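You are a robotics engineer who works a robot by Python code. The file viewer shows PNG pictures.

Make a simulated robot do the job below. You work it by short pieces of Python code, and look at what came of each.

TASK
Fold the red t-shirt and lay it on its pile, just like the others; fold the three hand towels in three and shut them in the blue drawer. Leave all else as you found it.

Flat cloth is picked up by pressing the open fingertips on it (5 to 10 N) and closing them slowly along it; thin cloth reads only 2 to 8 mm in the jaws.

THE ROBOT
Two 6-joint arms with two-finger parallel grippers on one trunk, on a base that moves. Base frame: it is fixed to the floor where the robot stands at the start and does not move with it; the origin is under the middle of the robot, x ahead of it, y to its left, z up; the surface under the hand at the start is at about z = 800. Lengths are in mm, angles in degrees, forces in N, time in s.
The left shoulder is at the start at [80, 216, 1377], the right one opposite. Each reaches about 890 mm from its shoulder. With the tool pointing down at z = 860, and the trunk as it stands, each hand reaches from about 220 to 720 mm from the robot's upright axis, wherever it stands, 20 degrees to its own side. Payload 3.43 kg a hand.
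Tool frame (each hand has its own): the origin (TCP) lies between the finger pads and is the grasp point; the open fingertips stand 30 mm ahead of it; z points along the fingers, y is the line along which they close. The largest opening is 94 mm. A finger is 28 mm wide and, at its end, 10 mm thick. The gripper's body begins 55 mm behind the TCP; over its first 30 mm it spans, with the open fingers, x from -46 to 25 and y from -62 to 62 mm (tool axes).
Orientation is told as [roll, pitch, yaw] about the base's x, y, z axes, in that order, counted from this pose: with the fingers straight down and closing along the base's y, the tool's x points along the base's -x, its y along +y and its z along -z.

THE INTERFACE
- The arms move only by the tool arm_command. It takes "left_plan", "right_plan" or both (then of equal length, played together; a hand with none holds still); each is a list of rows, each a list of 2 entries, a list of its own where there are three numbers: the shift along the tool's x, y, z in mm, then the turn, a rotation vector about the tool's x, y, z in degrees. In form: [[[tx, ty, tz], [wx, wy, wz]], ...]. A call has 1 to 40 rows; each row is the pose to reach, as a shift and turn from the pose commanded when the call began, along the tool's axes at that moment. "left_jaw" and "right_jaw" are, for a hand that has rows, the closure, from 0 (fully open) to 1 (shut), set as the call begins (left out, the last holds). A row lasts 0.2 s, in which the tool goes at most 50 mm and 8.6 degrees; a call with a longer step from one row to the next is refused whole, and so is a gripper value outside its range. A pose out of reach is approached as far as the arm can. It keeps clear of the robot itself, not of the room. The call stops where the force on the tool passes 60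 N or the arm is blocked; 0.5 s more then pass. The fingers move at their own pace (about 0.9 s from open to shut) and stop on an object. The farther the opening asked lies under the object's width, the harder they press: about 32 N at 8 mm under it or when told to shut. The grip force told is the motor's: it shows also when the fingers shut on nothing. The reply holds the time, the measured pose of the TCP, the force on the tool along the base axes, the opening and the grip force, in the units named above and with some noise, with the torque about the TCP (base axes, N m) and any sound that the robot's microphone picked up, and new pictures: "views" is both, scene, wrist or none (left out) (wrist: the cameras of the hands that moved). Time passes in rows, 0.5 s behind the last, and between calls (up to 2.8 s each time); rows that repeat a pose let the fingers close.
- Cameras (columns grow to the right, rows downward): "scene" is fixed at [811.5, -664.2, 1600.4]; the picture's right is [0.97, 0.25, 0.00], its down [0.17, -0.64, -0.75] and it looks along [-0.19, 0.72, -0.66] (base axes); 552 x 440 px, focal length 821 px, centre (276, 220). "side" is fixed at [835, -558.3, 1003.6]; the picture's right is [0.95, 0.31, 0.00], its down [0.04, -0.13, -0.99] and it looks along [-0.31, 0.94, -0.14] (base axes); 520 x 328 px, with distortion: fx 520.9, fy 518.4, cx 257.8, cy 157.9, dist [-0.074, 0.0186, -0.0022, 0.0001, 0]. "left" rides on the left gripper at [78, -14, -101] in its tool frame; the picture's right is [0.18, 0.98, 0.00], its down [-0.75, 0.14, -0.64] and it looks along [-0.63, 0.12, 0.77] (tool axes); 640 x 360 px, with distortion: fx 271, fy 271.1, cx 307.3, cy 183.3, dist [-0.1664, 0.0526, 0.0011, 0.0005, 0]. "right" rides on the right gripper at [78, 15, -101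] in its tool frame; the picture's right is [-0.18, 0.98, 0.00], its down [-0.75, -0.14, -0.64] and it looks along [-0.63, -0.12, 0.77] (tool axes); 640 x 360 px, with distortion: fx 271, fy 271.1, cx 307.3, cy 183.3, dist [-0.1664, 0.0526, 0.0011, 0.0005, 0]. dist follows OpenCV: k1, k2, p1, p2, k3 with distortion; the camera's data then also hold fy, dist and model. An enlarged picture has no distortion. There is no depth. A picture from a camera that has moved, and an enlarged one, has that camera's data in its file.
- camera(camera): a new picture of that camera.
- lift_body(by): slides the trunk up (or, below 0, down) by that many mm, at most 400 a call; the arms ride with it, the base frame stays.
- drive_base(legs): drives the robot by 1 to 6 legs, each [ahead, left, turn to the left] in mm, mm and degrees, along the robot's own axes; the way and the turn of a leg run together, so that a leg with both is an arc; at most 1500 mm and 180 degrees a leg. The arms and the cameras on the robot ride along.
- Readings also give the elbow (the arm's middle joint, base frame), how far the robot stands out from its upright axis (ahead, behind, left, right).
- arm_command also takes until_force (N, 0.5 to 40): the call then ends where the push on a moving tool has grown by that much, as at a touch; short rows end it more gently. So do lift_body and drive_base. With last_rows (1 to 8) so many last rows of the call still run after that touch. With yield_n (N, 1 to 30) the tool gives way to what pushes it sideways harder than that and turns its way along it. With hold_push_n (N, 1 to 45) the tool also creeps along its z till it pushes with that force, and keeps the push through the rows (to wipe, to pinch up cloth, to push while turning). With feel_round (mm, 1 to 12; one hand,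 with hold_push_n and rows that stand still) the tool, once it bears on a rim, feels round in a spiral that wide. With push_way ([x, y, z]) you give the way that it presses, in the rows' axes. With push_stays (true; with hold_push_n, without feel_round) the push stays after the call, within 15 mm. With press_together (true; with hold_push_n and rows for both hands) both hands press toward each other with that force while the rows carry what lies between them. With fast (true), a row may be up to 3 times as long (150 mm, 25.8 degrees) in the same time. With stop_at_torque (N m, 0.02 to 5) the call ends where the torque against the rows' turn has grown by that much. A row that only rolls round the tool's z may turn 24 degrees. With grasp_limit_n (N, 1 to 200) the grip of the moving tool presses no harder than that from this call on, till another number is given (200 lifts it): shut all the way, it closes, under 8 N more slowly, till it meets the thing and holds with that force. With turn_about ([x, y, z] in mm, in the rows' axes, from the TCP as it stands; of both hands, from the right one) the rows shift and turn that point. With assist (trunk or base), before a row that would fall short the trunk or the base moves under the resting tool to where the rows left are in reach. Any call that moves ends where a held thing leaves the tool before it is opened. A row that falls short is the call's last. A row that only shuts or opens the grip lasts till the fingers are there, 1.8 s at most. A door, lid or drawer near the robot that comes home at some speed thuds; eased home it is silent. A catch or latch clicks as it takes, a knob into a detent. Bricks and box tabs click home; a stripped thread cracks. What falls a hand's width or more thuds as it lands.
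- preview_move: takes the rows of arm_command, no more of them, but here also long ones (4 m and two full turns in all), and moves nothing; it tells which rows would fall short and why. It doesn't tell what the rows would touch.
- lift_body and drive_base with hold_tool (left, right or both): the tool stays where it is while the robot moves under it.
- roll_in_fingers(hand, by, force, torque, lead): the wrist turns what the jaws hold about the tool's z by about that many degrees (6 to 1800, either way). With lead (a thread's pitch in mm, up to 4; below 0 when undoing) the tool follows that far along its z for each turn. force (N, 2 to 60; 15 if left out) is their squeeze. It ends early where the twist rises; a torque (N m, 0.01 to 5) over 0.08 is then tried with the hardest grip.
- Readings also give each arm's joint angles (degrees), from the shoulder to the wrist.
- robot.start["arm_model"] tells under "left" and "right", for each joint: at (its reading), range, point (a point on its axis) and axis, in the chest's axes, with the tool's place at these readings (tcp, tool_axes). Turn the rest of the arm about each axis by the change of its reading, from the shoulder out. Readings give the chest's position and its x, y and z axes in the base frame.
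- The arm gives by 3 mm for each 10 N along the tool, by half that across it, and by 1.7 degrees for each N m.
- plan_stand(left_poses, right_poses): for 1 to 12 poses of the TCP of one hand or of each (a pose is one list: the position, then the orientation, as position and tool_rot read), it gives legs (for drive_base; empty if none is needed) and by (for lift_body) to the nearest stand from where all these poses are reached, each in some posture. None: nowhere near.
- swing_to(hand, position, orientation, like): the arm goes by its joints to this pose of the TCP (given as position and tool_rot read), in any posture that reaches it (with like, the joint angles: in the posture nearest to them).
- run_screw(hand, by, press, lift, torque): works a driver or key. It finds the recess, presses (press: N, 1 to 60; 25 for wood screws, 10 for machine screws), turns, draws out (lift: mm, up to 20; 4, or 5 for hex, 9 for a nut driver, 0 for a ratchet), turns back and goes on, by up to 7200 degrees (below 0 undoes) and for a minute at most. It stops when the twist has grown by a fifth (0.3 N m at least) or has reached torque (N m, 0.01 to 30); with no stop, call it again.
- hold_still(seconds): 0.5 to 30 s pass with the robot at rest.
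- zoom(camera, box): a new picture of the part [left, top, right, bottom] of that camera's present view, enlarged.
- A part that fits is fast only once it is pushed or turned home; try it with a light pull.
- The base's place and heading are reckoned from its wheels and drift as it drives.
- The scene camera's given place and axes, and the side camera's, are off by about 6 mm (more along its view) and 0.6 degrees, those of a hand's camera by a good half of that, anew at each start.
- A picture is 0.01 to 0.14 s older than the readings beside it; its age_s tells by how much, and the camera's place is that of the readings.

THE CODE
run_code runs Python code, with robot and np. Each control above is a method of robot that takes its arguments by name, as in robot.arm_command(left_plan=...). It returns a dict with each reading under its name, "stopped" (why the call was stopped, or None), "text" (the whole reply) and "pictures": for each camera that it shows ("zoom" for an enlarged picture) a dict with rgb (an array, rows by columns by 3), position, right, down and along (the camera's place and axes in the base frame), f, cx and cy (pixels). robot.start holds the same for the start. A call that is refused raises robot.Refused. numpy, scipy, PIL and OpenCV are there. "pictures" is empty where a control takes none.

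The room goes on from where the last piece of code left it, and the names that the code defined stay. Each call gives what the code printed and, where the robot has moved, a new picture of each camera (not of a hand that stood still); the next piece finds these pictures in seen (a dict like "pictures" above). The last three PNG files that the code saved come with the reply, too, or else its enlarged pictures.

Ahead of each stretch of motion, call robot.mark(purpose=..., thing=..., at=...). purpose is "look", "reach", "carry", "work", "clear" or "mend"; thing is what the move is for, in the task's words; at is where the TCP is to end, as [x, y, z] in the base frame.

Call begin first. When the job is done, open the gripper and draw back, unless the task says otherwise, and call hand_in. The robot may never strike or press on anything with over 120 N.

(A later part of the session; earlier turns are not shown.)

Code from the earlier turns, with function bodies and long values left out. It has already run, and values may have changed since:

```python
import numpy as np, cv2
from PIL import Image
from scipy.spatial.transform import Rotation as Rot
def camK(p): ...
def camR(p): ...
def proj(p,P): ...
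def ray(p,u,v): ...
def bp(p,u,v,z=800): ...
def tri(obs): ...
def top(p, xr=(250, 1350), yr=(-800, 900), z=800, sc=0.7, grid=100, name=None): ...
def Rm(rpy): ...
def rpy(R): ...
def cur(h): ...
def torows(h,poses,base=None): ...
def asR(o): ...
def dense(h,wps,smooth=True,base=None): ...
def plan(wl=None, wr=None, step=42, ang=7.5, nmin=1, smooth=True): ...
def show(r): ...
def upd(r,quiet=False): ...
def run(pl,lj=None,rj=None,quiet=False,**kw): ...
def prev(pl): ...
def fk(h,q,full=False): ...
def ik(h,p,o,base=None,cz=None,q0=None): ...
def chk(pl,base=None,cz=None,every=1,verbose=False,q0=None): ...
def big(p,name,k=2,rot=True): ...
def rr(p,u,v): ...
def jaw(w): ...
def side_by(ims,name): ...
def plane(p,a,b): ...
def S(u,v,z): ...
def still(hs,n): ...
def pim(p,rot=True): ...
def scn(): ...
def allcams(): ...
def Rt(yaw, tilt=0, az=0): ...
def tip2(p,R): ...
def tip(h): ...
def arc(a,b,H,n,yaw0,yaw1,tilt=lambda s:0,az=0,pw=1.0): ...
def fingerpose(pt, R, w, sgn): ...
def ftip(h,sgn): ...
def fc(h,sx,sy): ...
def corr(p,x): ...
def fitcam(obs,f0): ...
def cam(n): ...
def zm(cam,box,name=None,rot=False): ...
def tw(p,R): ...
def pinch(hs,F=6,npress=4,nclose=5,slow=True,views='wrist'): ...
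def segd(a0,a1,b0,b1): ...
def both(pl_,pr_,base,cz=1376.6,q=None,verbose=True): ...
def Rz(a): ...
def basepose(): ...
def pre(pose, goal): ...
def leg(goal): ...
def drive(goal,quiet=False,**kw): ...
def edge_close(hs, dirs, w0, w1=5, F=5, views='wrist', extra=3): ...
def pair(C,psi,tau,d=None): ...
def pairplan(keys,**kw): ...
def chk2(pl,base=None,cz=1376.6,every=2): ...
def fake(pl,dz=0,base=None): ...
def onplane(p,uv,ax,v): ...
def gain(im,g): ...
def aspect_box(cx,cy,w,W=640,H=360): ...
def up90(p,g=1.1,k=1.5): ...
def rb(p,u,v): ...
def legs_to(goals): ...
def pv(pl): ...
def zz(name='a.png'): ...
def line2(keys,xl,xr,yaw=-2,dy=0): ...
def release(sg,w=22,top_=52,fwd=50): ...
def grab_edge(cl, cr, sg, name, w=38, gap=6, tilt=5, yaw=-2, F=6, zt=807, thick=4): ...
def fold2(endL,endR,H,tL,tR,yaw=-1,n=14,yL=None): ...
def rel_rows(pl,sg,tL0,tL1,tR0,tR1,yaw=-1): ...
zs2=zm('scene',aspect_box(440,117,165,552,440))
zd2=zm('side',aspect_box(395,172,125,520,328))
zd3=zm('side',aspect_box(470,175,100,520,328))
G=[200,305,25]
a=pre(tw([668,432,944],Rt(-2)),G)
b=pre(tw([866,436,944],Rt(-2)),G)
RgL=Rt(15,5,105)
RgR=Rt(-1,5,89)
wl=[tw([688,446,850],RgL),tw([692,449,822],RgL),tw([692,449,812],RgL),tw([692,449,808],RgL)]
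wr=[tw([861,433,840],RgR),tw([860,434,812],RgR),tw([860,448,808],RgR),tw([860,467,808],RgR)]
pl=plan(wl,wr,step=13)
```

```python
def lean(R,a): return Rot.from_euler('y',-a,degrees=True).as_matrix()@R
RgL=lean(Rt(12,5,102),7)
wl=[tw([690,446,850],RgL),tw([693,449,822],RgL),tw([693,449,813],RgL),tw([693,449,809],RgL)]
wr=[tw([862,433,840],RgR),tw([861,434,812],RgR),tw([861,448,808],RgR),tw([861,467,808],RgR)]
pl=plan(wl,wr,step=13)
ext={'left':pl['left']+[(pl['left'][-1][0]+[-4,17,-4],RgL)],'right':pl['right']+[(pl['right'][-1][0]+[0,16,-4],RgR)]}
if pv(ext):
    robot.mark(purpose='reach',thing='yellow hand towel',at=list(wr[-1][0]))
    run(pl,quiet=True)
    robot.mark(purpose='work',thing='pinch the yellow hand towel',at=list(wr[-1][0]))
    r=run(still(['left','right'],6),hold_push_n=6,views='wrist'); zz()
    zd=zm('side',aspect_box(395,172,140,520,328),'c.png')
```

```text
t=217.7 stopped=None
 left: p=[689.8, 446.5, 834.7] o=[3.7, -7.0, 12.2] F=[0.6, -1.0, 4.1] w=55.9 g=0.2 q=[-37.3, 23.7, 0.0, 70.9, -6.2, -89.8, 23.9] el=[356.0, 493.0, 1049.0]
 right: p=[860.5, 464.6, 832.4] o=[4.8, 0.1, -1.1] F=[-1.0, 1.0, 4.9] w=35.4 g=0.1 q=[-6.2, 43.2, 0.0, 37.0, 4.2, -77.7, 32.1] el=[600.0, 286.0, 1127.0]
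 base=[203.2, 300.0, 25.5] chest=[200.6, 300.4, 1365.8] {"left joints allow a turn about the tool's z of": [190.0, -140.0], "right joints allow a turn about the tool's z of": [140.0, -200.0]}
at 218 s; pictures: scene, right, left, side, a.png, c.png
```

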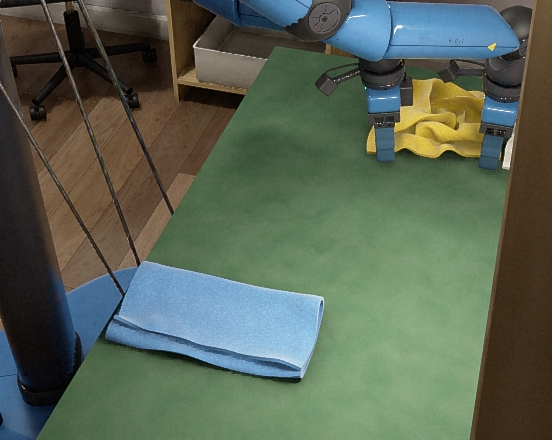

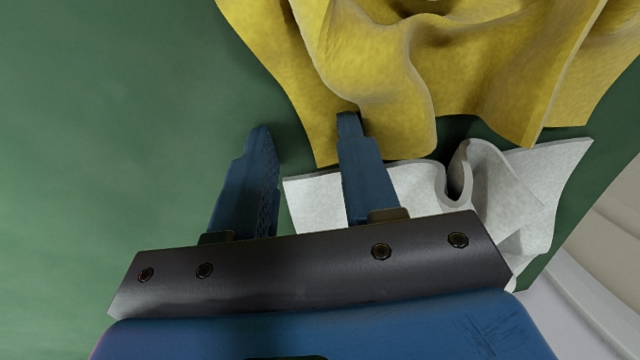

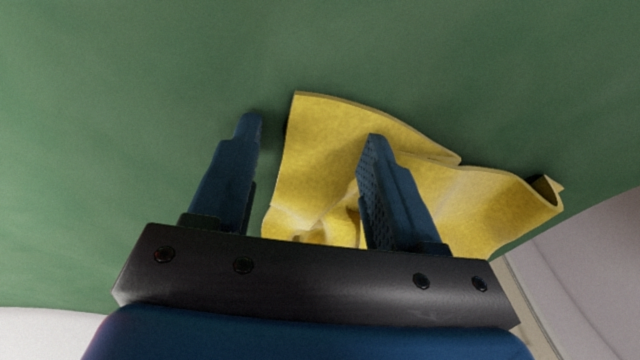

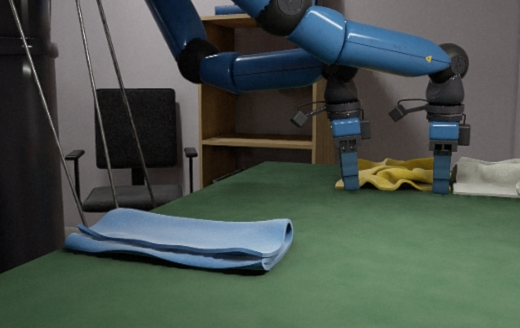

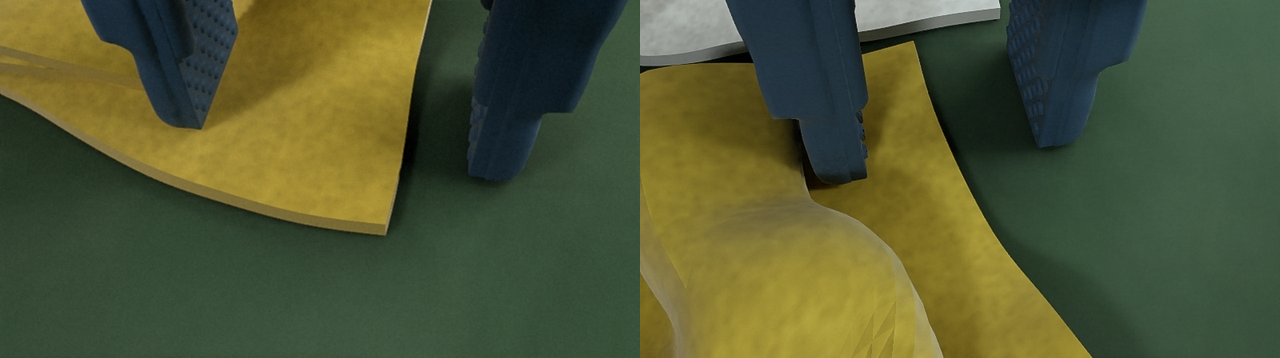

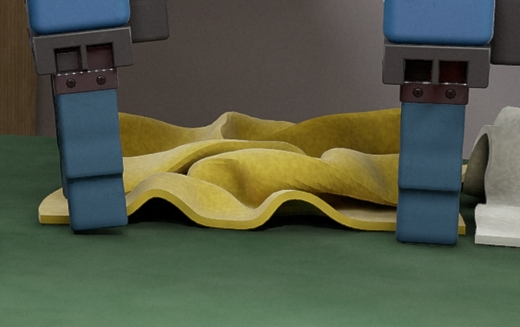

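```python
pR,RR=cur('right')
robot.mark(purpose='work',thing='draw out the corner of the yellow hand towel',at=list(pR+[0,-20,0]))
run({'right':[(pR+[0,-d,0],RR) for d in (10,21,32,42)]},hold_push_n=5,quiet=True)
pR,RR=cur('right'); print(pR)
r=run({'right':[(pR+np.array(d),RR) for d in ([0,0,6],[0,9,7],[0,20,6],[0,21,3])]},rj=jaw(42),views='wrist')
zz()
top(cam('right'),xr=(780,950),yr=(380,550),z=805,sc=3,grid=25,name='b.png')
```

```text
[860.8 426.6 832.7]
t=220.2 stopped=None
 left: p=[689.9, 446.7, 834.6] o=[3.7, -6.9, 12.2] F=[-0.1, -0.7, 3.7] w=56.1 g=0.0 q=[-37.3, 23.7, 0.0, 70.9, -6.2, -89.9, 23.9] el=[356.0, 493.0, 1049.0]
 right: p=[859.6, 443.6, 832.8] o=[4.9, -0.2, -1.1] F=[-0.5, -1.0, 4.4] w=41.8 g=0.1 q=[-4.5, 39.0, 0.0, 44.9, 4.2, -81.2, 30.7] el=[589.0, 270.0, 1108.0]
 base=[203.2, 300.0, 25.5] chest=[201.0, 300.3, 1365.7] {"right joints allow a turn about the tool's z of": [140.0, -200.0]}
at 220 s; pictures: scene, right, side, a.png, b.png
```

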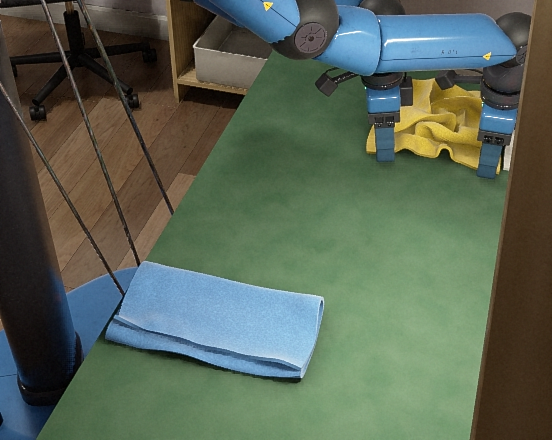

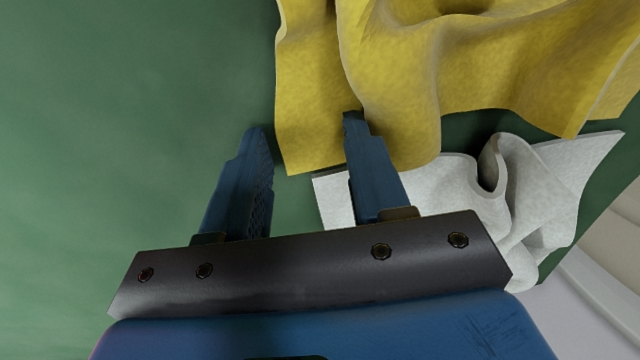

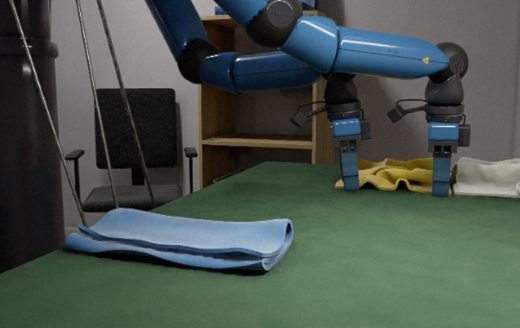

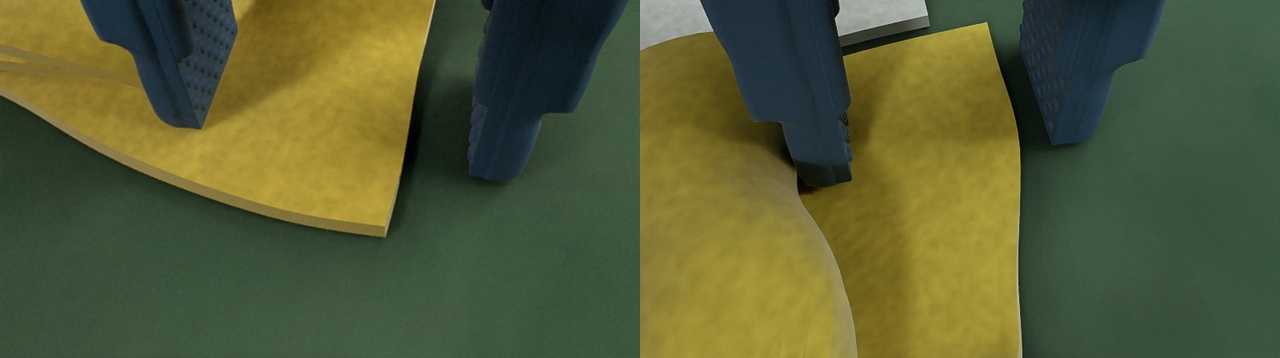

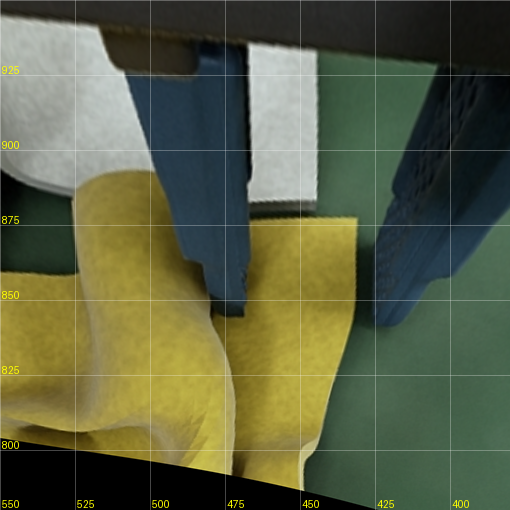

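```python
C=allcams()
top(C['scene'],xr=(350,1150),yr=(-150,750),sc=1.1,name='t.png')
zz()
```

```text
at 220 s; pictures: t.png, a.png
```

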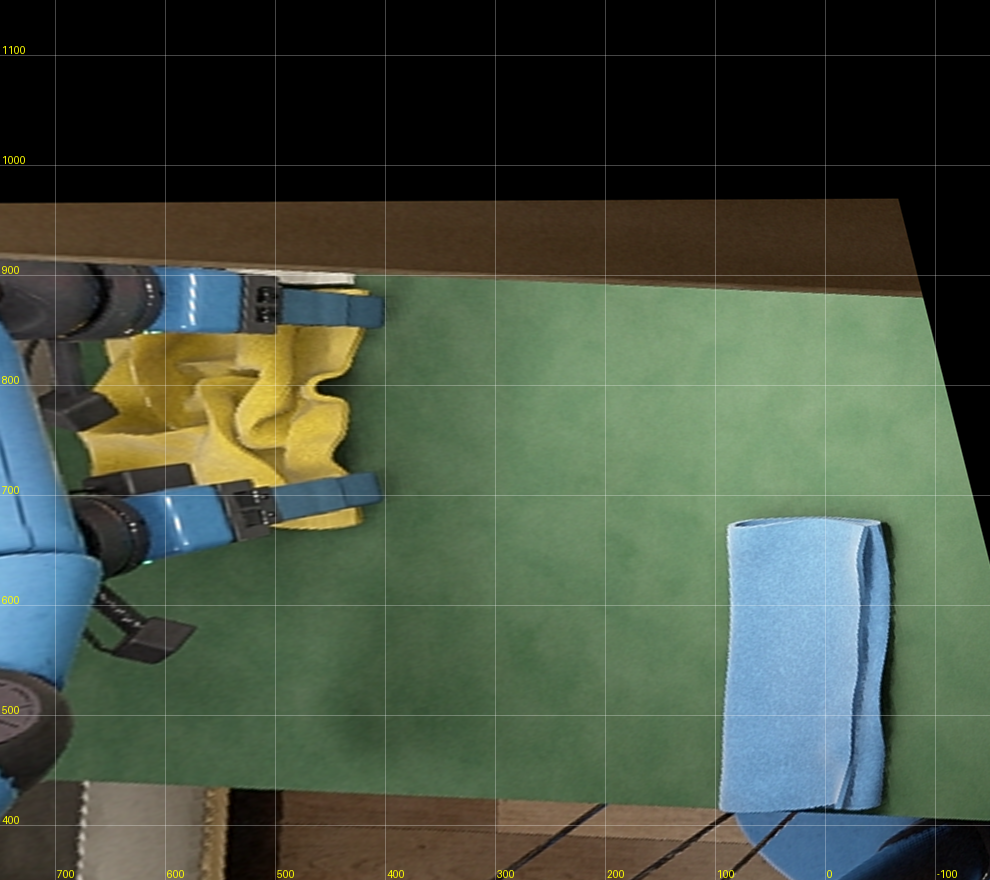

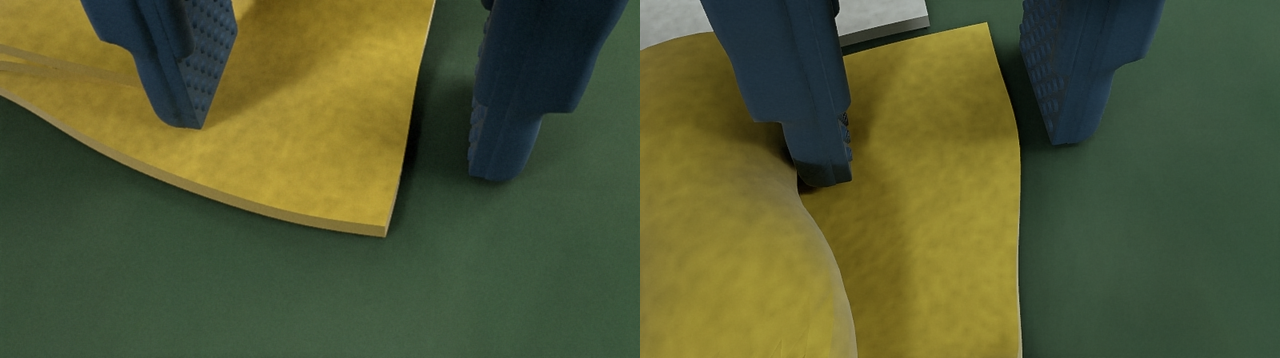

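```python
robot.mark(purpose='work',thing='pinch the yellow hand towel',at=[860,462,830])
r=run(still(['left','right'],3),hold_push_n=6,quiet=True); print(r['left_position'],r['left_wrist_force'],r['right_position'],r['right_wrist_force'])
def edge_close2(dirs,w0s,w1=4,F=6,extra=3,views='wrist'):
    ns={h:max(1,(w0s[h]-w1)/104/0.2) for h in dirs}; N=int(round(max(ns.values())))+extra
    pl={h:[(cur(h)[0]+np.array(dirs[h],float)*(w0s[h]-w1)/2*min(1,(i+1)/ns[h]),cur(h)[1]) for i in range(N)] for h in dirs}
    kw={('lj' if h=='left' else 'rj'):1 for h in dirs}
    if F: kw['hold_push_n']=F
    return run(pl,views=views,**kw)
r=edge_close2({'left':cur('left')[1][:,1],'right':cur('right')[1][:,1]},{'left':56,'right':42})
zz()
```

```text
[689.8, 446.8, 833.9] [0.1, -1.5, 1.7] [859.6, 443.7, 832.7] [-1.2, -1.1, 6.2]
t=223.3 stopped=None
 left: p=[684.6, 472.3, 834.4] o=[3.6, -6.8, 12.0] F=[0.0, -1.2, 2.3] w=5.4 g=11.8 q=[-34.5, 22.1, 0.0, 73.4, -5.8, -90.5, 20.8] el=[348.0, 504.0, 1044.0]
 right: p=[860.2, 464.2, 833.3] o=[5.2, -0.1, -1.1] F=[-1.5, 1.3, 6.3] w=4.6 g=32.1 q=[-6.0, 42.5, 0.0, 38.5, 4.5, -78.2, 31.9] el=[598.0, 284.0, 1123.0]
 base=[203.2, 300.1, 25.5] chest=[200.5, 300.9, 1365.7] {"left joints allow a turn about the tool's z of": [190.0, -150.0], "right joints allow a turn about the tool's z of": [140.0, -200.0]}
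at 223 s; pictures: scene, right, left, side, a.png
```

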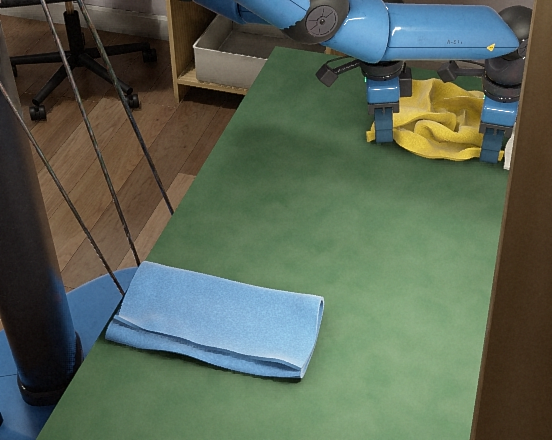

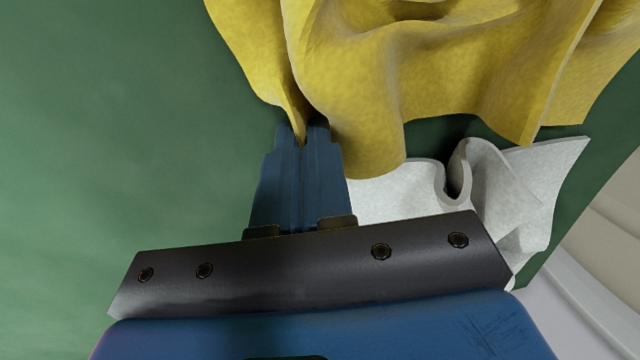

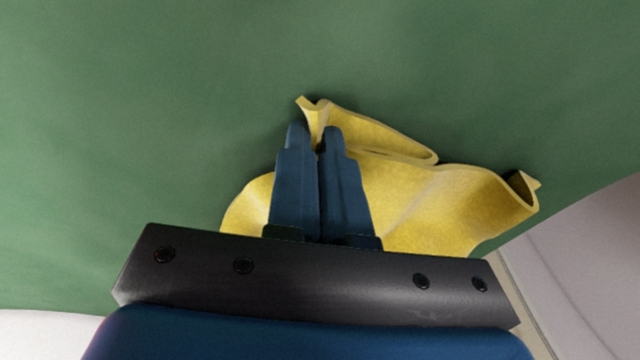

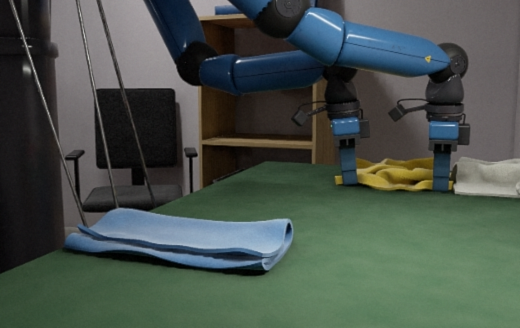

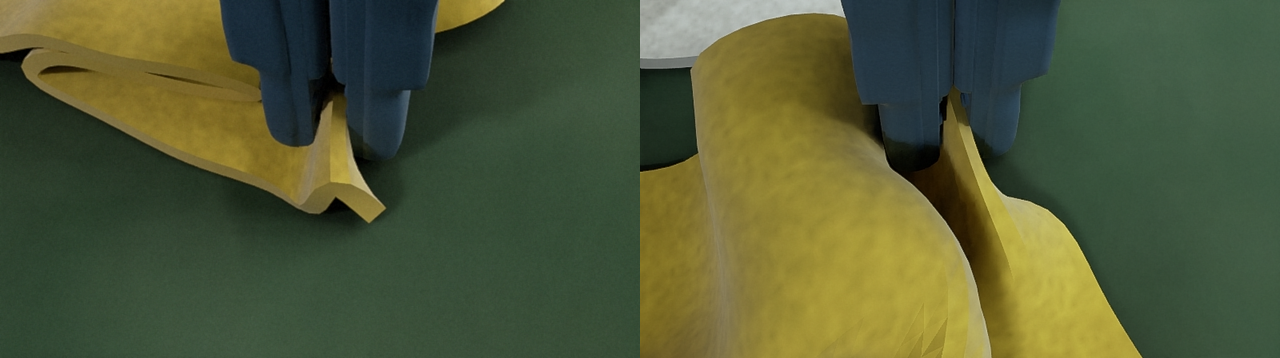

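```python
robot.mark(purpose='carry',thing='yellow hand towel',at=[860,464,908])
r=upd(robot.lift_body(by=75))
```

```text
t=224.7 stopped=None
 left: p=[684.9, 472.7, 907.7] o=[3.6, -6.8, 12.1] F=[0.9, -0.9, -1.0] w=4.6 g=32.1 q=[-34.4, 22.0, 0.0, 73.4, -5.8, -90.3, 20.8] el=[348.0, 504.0, 1118.0]
 right: p=[860.5, 463.4, 905.4] o=[5.1, 0.0, -1.1] F=[2.4, -1.3, 1.3] w=4.4 g=32.2 q=[-6.0, 42.5, 0.0, 38.0, 4.3, -77.8, 32.0] el=[598.0, 284.0, 1199.0]
 base=[203.2, 300.1, 25.5] chest=[201.5, 300.9, 1440.4]
at 225 s; pictures: scene, right, left, side
```

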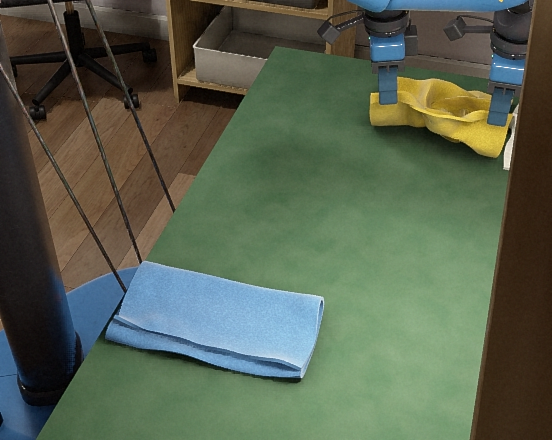

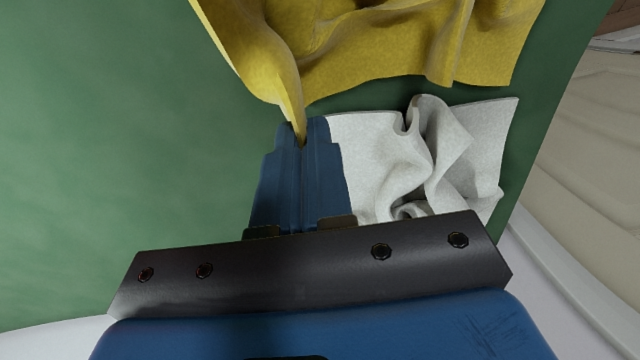

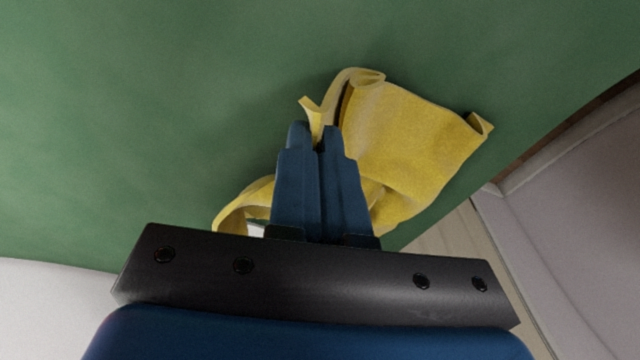

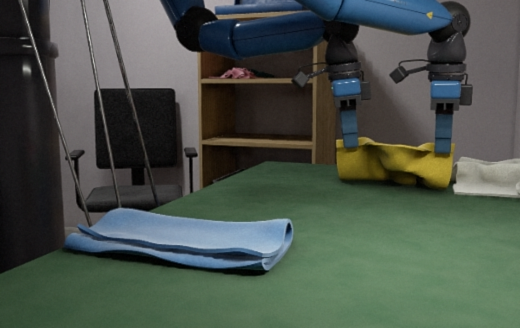

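```python
print(tip('left'),tip('right'))
wl=[tw([600,462,925],Rt(3)),tw([470,435,932],Rt(-2))]
wr=[tw([792,458,925],Rt(-2)),tw([668,428,932],Rt(-2))]
pl=plan(wl,wr,step=36)
chk2(pl,cz=1440.4)
if pv(pl):
    robot.mark(purpose='carry',thing='yellow hand towel',at=list(wr[-1][0]))
    r=run(pl)
    C=allcams(); top(C['scene'],xr=(350,950),yr=(-150,750),sc=1.1,name='t.png'); zz()
```

```text
[688.  475.3 878. ] [860.6 466.1 875.5]
0 [659. 470. 928.] err 0 0 gap 111 [-34.  18.  83.  -4. -97.  17.] [ -8.  37.  52.   3. -87.  35.]
2 [599. 462. 955.] err 0 0 gap 114 [ -35.   12.   97.    0. -109.   12.] [ -11.   29.   70.   -0. -100.   39.]
4 [534. 450. 960.] err 0 0 gap 120 [ -38.    2.  110.    0. -112.   13.] [ -15.   20.   86.   -0. -106.   42.]
6 [470. 435. 962.] err 0 0 gap 120 [ -44.   -6.  120.    0. -113.   16.] [ -18.   11.   99.   -0. -110.   46.]
6 [470. 435. 962.] err 0 0 gap 120 [ -44.   -6.  120.    0. -113.   16.] [ -18.   11.   99.   -0. -110.   46.]
t=226.7 stopped=None
 left: p=[470.6, 435.7, 962.1] o=[-0.1, 0.1, -1.7] F=[1.0, 0.1, 0.5] w=4.4 g=31.5 q=[-43.6, -6.1, 0.0, 119.3, 0.1, -113.2, 16.2] el=[179.0, 530.0, 1076.0]
 right: p=[668.0, 427.6, 962.3] o=[0.0, 0.0, -1.7] F=[-0.1, 0.7, 0.8] w=4.4 g=32.4 q=[-18.0, 10.9, 0.0, 99.6, 0.0, -110.4, 45.3] el=[442.0, 212.9, 1092.0]
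 base=[203.2, 300.1, 25.5] chest=[202.2, 301.1, 1440.4] {"left joints allow a turn about the tool's z of": [180.0, -150.0], "right joints allow a turn about the tool's z of": [120.0, -210.0]}
at 227 s; pictures: scene, right, left, side, t.png, a.png
```

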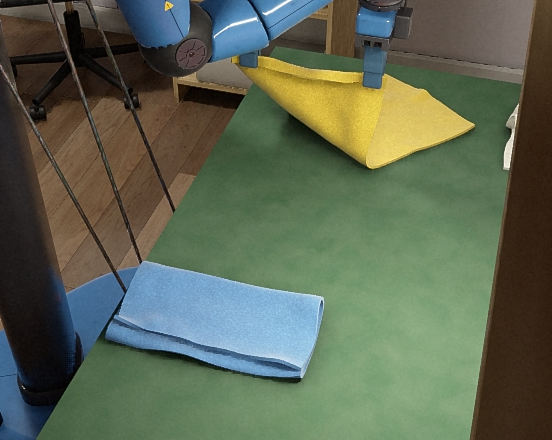

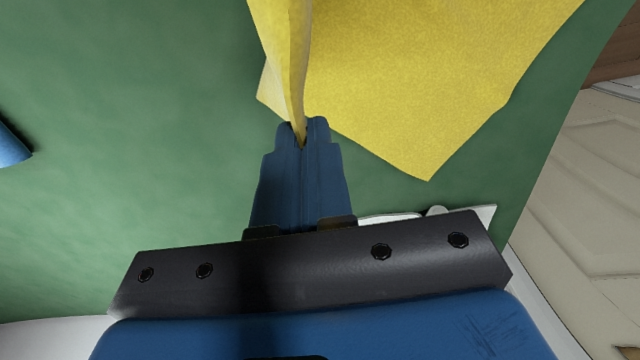

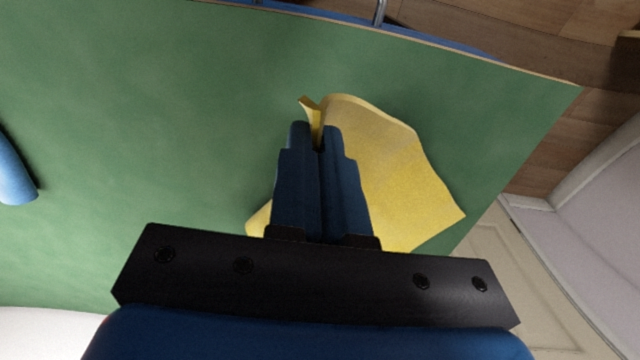

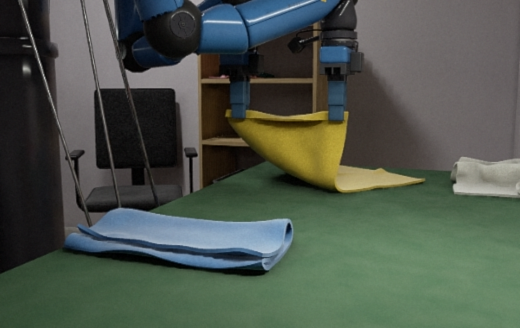

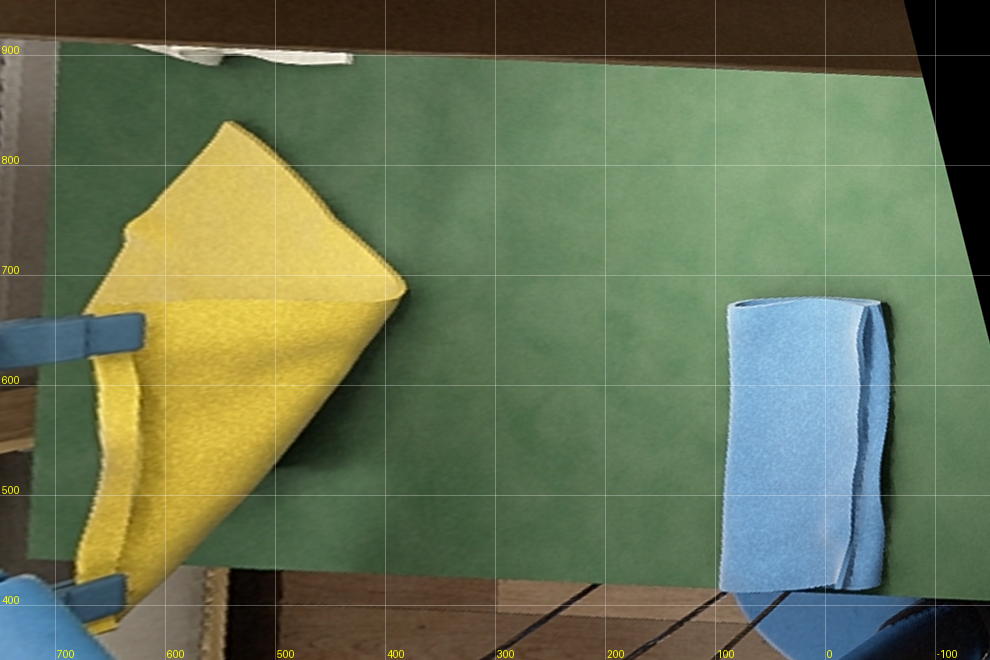

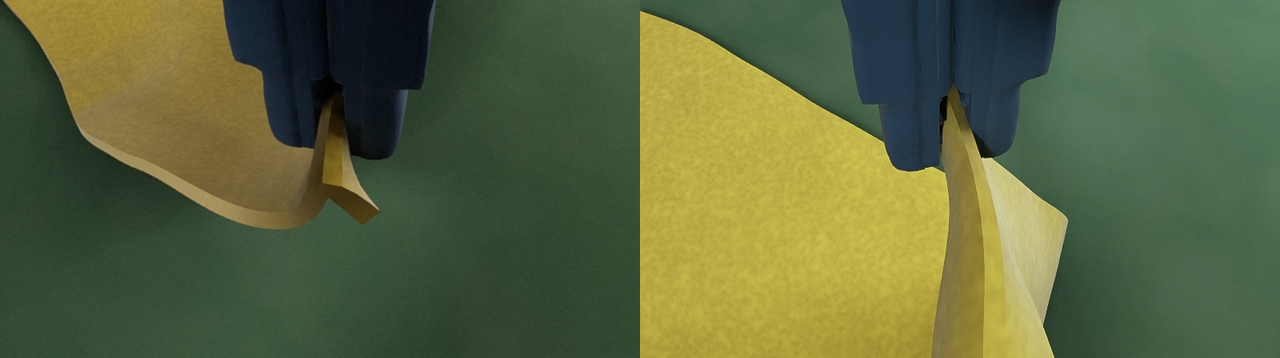

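```python
robot.mark(purpose='carry',thing='yellow hand towel',at=[668,108,962])
r=drive([203,-20,25.5])
C=allcams(); top(C['scene'],xr=(350,950),yr=(-150,750),sc=1.1,name='t.png'); zz()
```

```text
t=230.0 stopped=None
 left: p=[468.2, 120.5, 961.9] o=[-0.2, 0.0, -2.1] F=[0.1, -1.7, 0.3] w=4.4 g=32.2 q=[-43.7, -6.1, 0.0, 119.3, 0.1, -113.1, 15.9] el=[176.0, 214.0, 1076.0]
 right: p=[666.0, 112.8, 962.3] o=[-0.1, 0.0, -1.6] F=[-0.3, -1.7, 0.0] w=4.4 g=32.5 q=[-18.0, 10.9, 0.0, 99.5, 0.0, -110.4, 45.2] el=[441.0, -103.0, 1092.0]
 base=[202.7, -19.3, 25.7] chest=[199.9, -13.5, 1440.4]
at 230 s; pictures: scene, right, left, side, t.png, a.png
```

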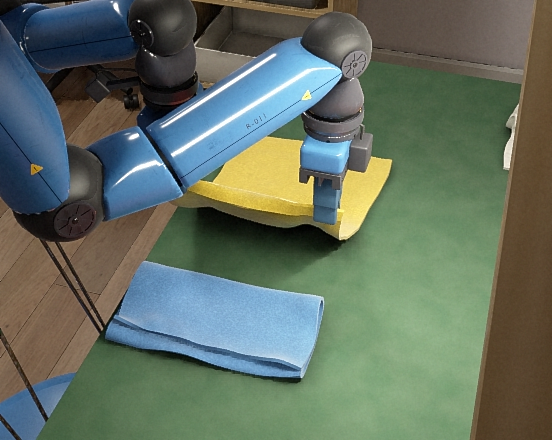

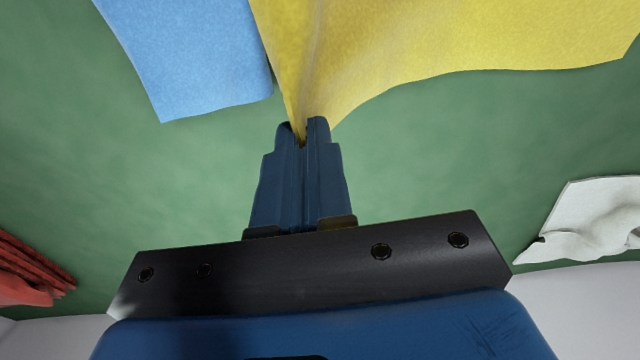

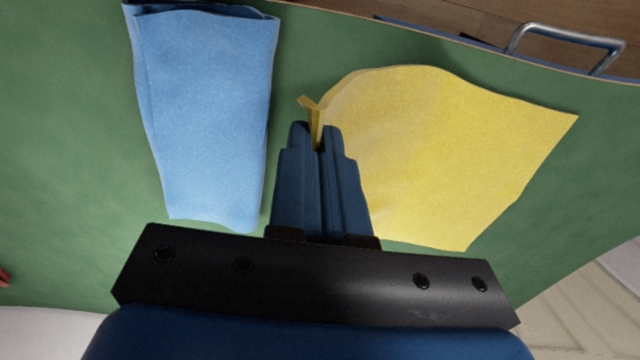

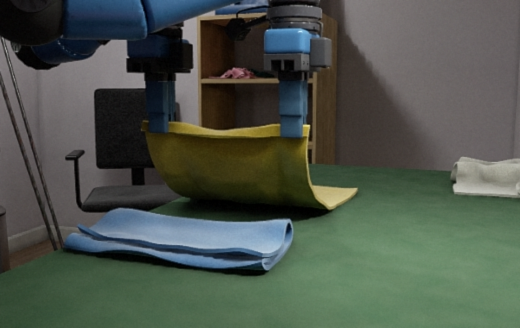

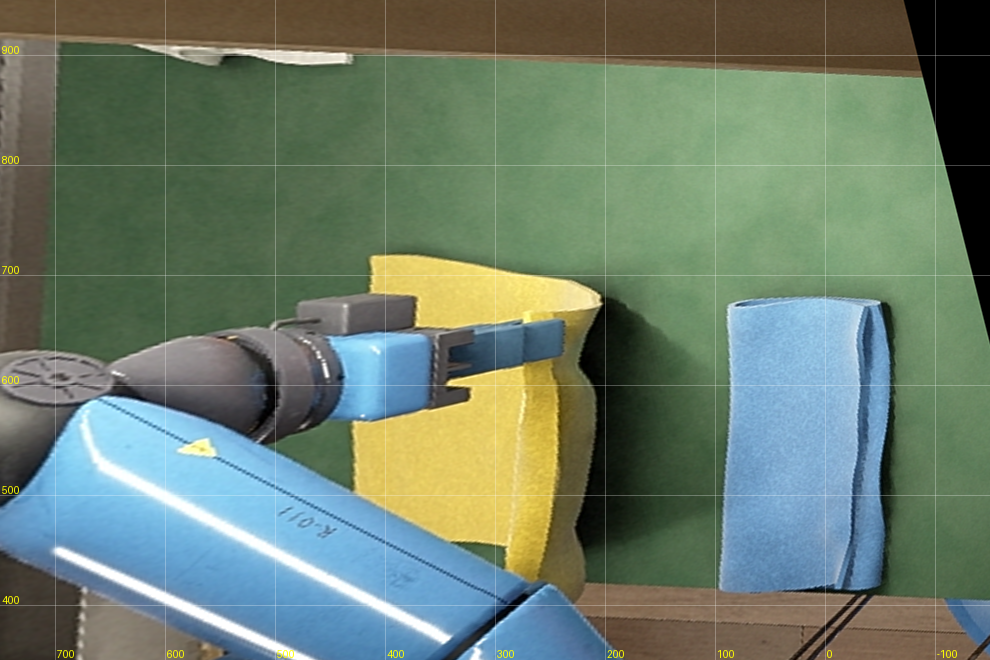

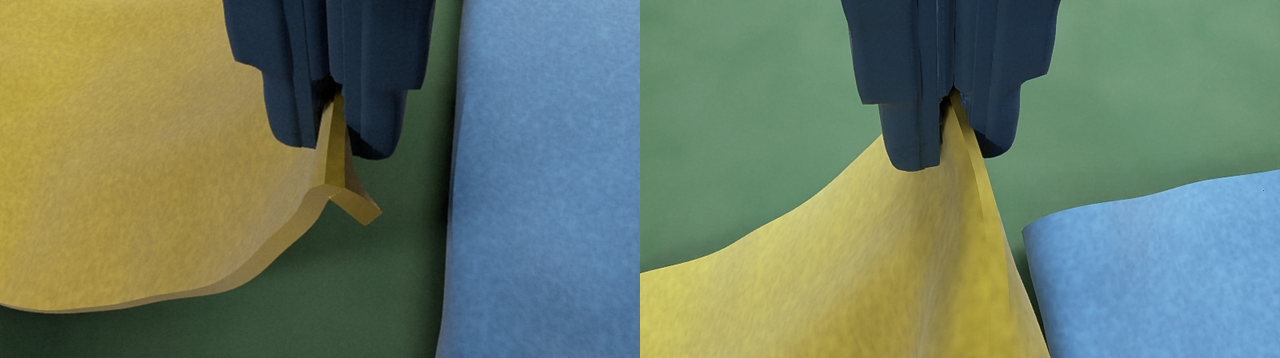

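```python
a=top(C['left'],xr=(380,780),yr=(-100,520),z=803,sc=1.5,grid=50)
b=top(C['right'],xr=(380,780),yr=(-100,520),z=803,sc=1.5,grid=50)
o=Image.new('RGB',(a.width,a.height*2)); o.paste(a,(0,0)); o.paste(b,(0,a.height)); o.save('t.png')
zm('side',[120,100,380,264],'s.png')
```

```text
at 230 s; pictures: t.png, s.png
```

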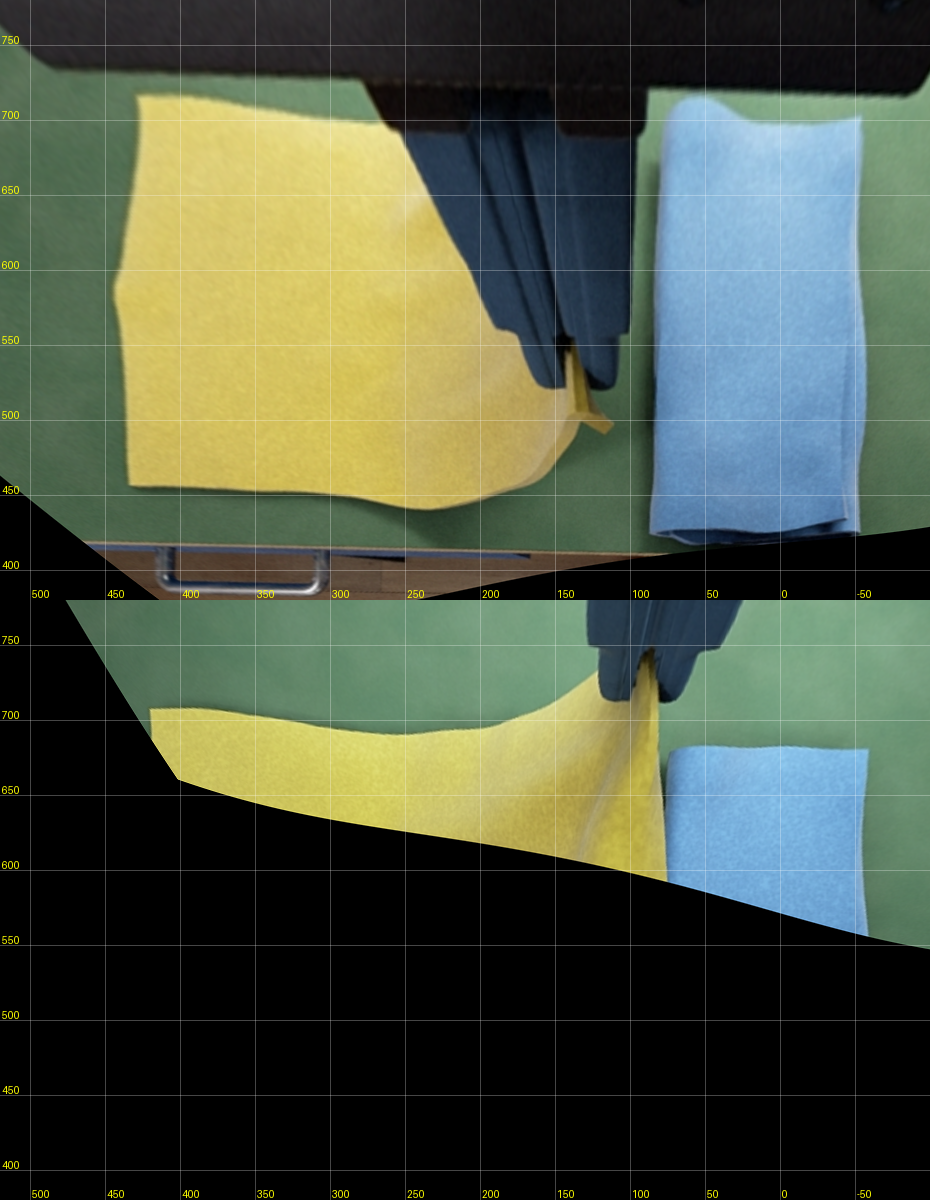

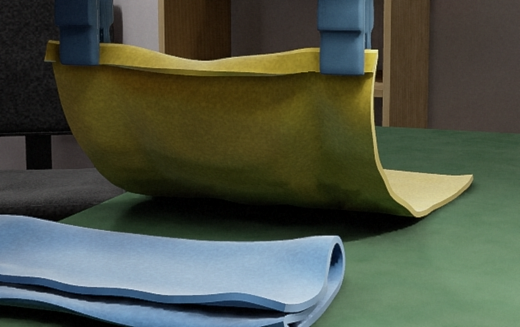

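```python
y0L,y0R=127,115
kL=[(469,-41,931),(470,-29,906),(472,10,897),(475,53,869),(477,83,835),(477,91,819)]
kR=[(667,-37,931),(668,-26,905),(670,10,895),(673,50,867),(675,80,834),(675,88,819)]
wl=[tw([x,y0L+y,z],Rt(-3)) for x,y,z in kL]; wr=[tw([x,y0R+y,z],Rt(-3)) for x,y,z in kR]
pl=plan(wl,wr,step=20)
print(len(pl['left']))
if pv(pl):
    robot.mark(purpose='work',thing='fold the yellow hand towel',at=list(wr[-1][0]))
    r=run(pl)
    C=allcams(); top(C['scene'],xr=(350,950),yr=(-150,750),sc=1.1,name='t.png'); zz()
    zm('side',[120,100,380,264],'s.png')
```

```text
11
t=232.9 stopped=None
 left: p=[477.1, 216.5, 849.1] o=[0.0, -0.1, -3.1] F=[0.6, -0.2, 1.1] w=4.4 g=31.8 q=[-25.0, -9.1, 0.0, 101.7, 0.0, -92.5, -3.8] el=[158.0, 212.0, 1077.0]
 right: p=[675.1, 201.3, 850.1] o=[0.3, 0.0, -2.8] F=[-1.3, 0.7, 2.2] w=4.4 g=31.7 q=[-24.8, 22.7, 0.0, 62.1, 0.1, -84.6, 53.4] el=[476.0, -42.1, 1121.0]
 base=[200.2, -16.0, 25.7] chest=[199.7, -16.0, 1440.5] {"left joints allow a turn about the tool's z of": [160.0, -170.0], "right joints allow a turn about the tool's z of": [110.0, -220.0]}
at 233 s; pictures: scene, right, left, side, t.png, a.png, s.png
```

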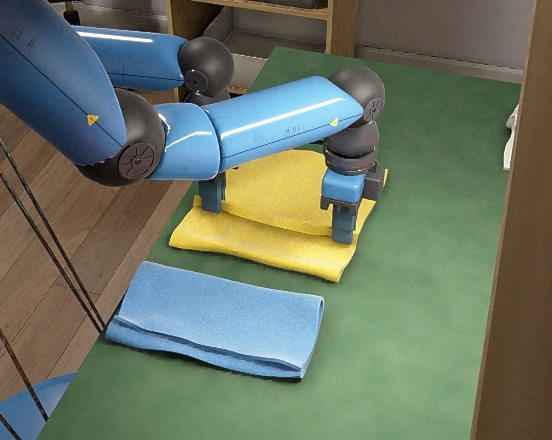

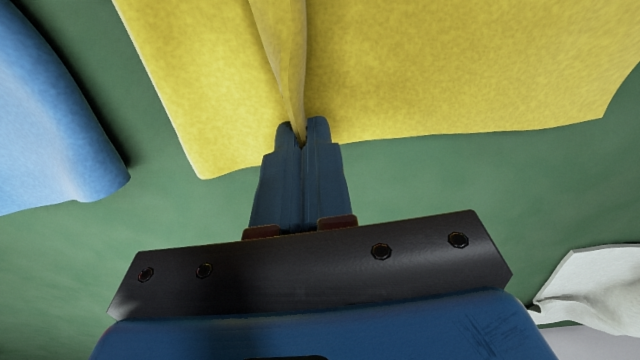

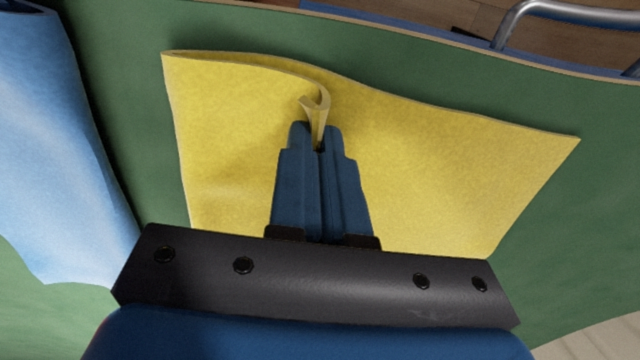

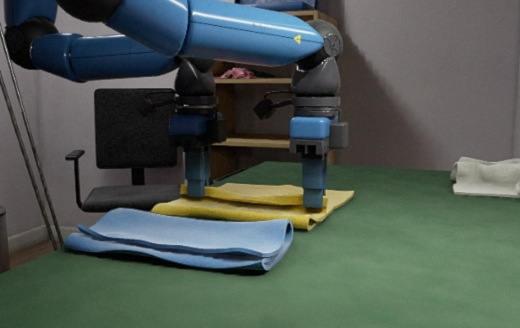

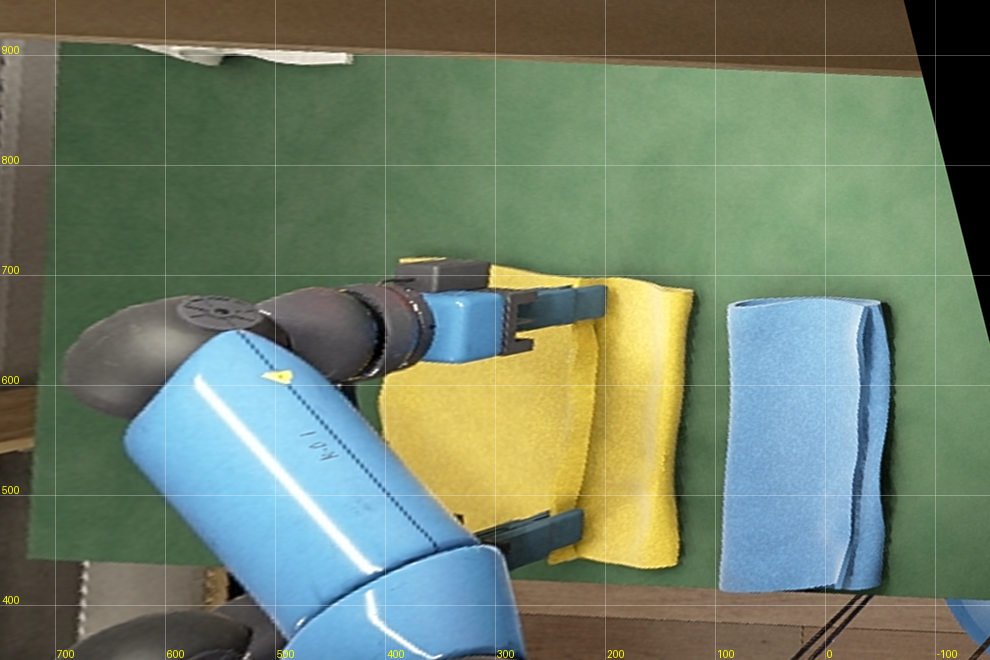

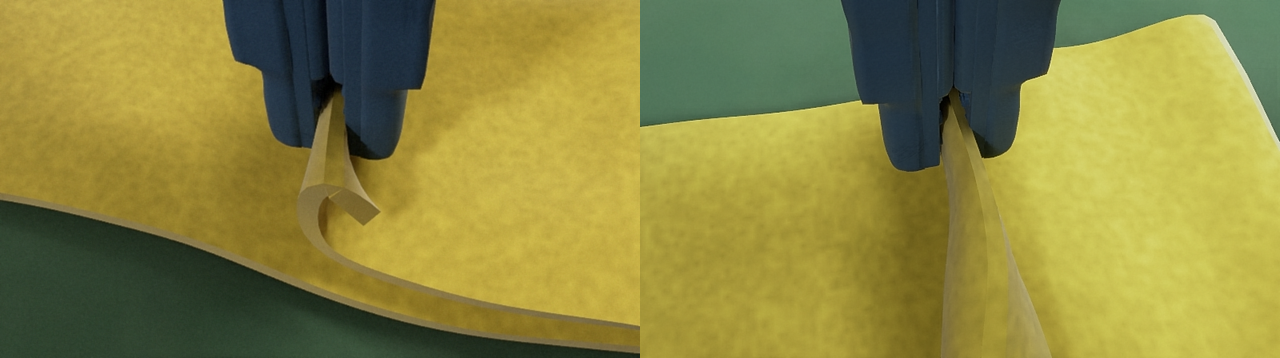

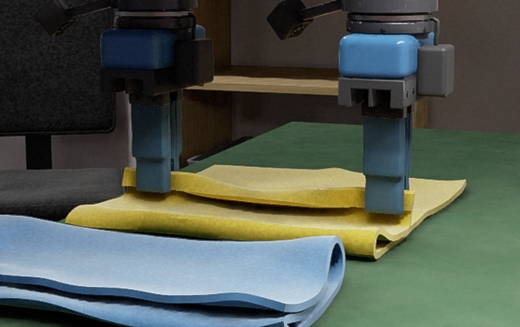

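```python
pl={}
for h in('left','right'):
    t=tip(h); R=cur(h)[1]
    pl[h]=[tw(t+[0.05*a,a,b],R) for a,b in ((1,0),(4,0),(17,-1),(32,-1),(46,1),(57,16),(60,36),(60,52))]
if pv(pl):
    robot.mark(purpose='clear',thing='yellow hand towel',at=list(pl['right'][-1][0]))
    r=run(pl,lj=jaw(28),rj=jaw(28))
    C=allcams(); 
    a=top(C['left'],xr=(380,780),yr=(-100,520),z=803,sc=1.5,grid=50)
    b=top(C['scene'],xr=(380,780),yr=(-100,520),z=803,sc=1.5,grid=50)
    o=Image.new('RGB',(a.width,a.height*2)); o.paste(a,(0,0)); o.paste(b,(0,a.height)); o.save('t.png')
    zm('side',[120,100,380,264],'s.png')
```

```text
t=235.0 stopped=None
 left: p=[479.5, 276.2, 901.9] o=[0.0, -0.2, -3.1] F=[0.0, -0.3, -1.0] w=28.6 g=0.1 q=[-13.7, -7.5, 0.0, 109.7, 0.0, -102.0, -15.1] el=[167.0, 210.0, 1076.0]
 right: p=[678.2, 260.5, 900.9] o=[0.2, 0.0, -2.8] F=[0.6, 0.5, 1.0] w=28.6 g=0.1 q=[-28.6, 31.4, 0.0, 57.3, 0.1, -88.5, 57.2] el=[493.0, 3.0, 1150.0]
 base=[200.2, -16.0, 25.7] chest=[199.6, -16.6, 1440.4] {"left joints allow a turn about the tool's z of": [150.0, -180.0], "right joints allow a turn about the tool's z of": [110.0, -230.0]}
at 235 s; pictures: scene, right, left, side, t.png, s.png
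```

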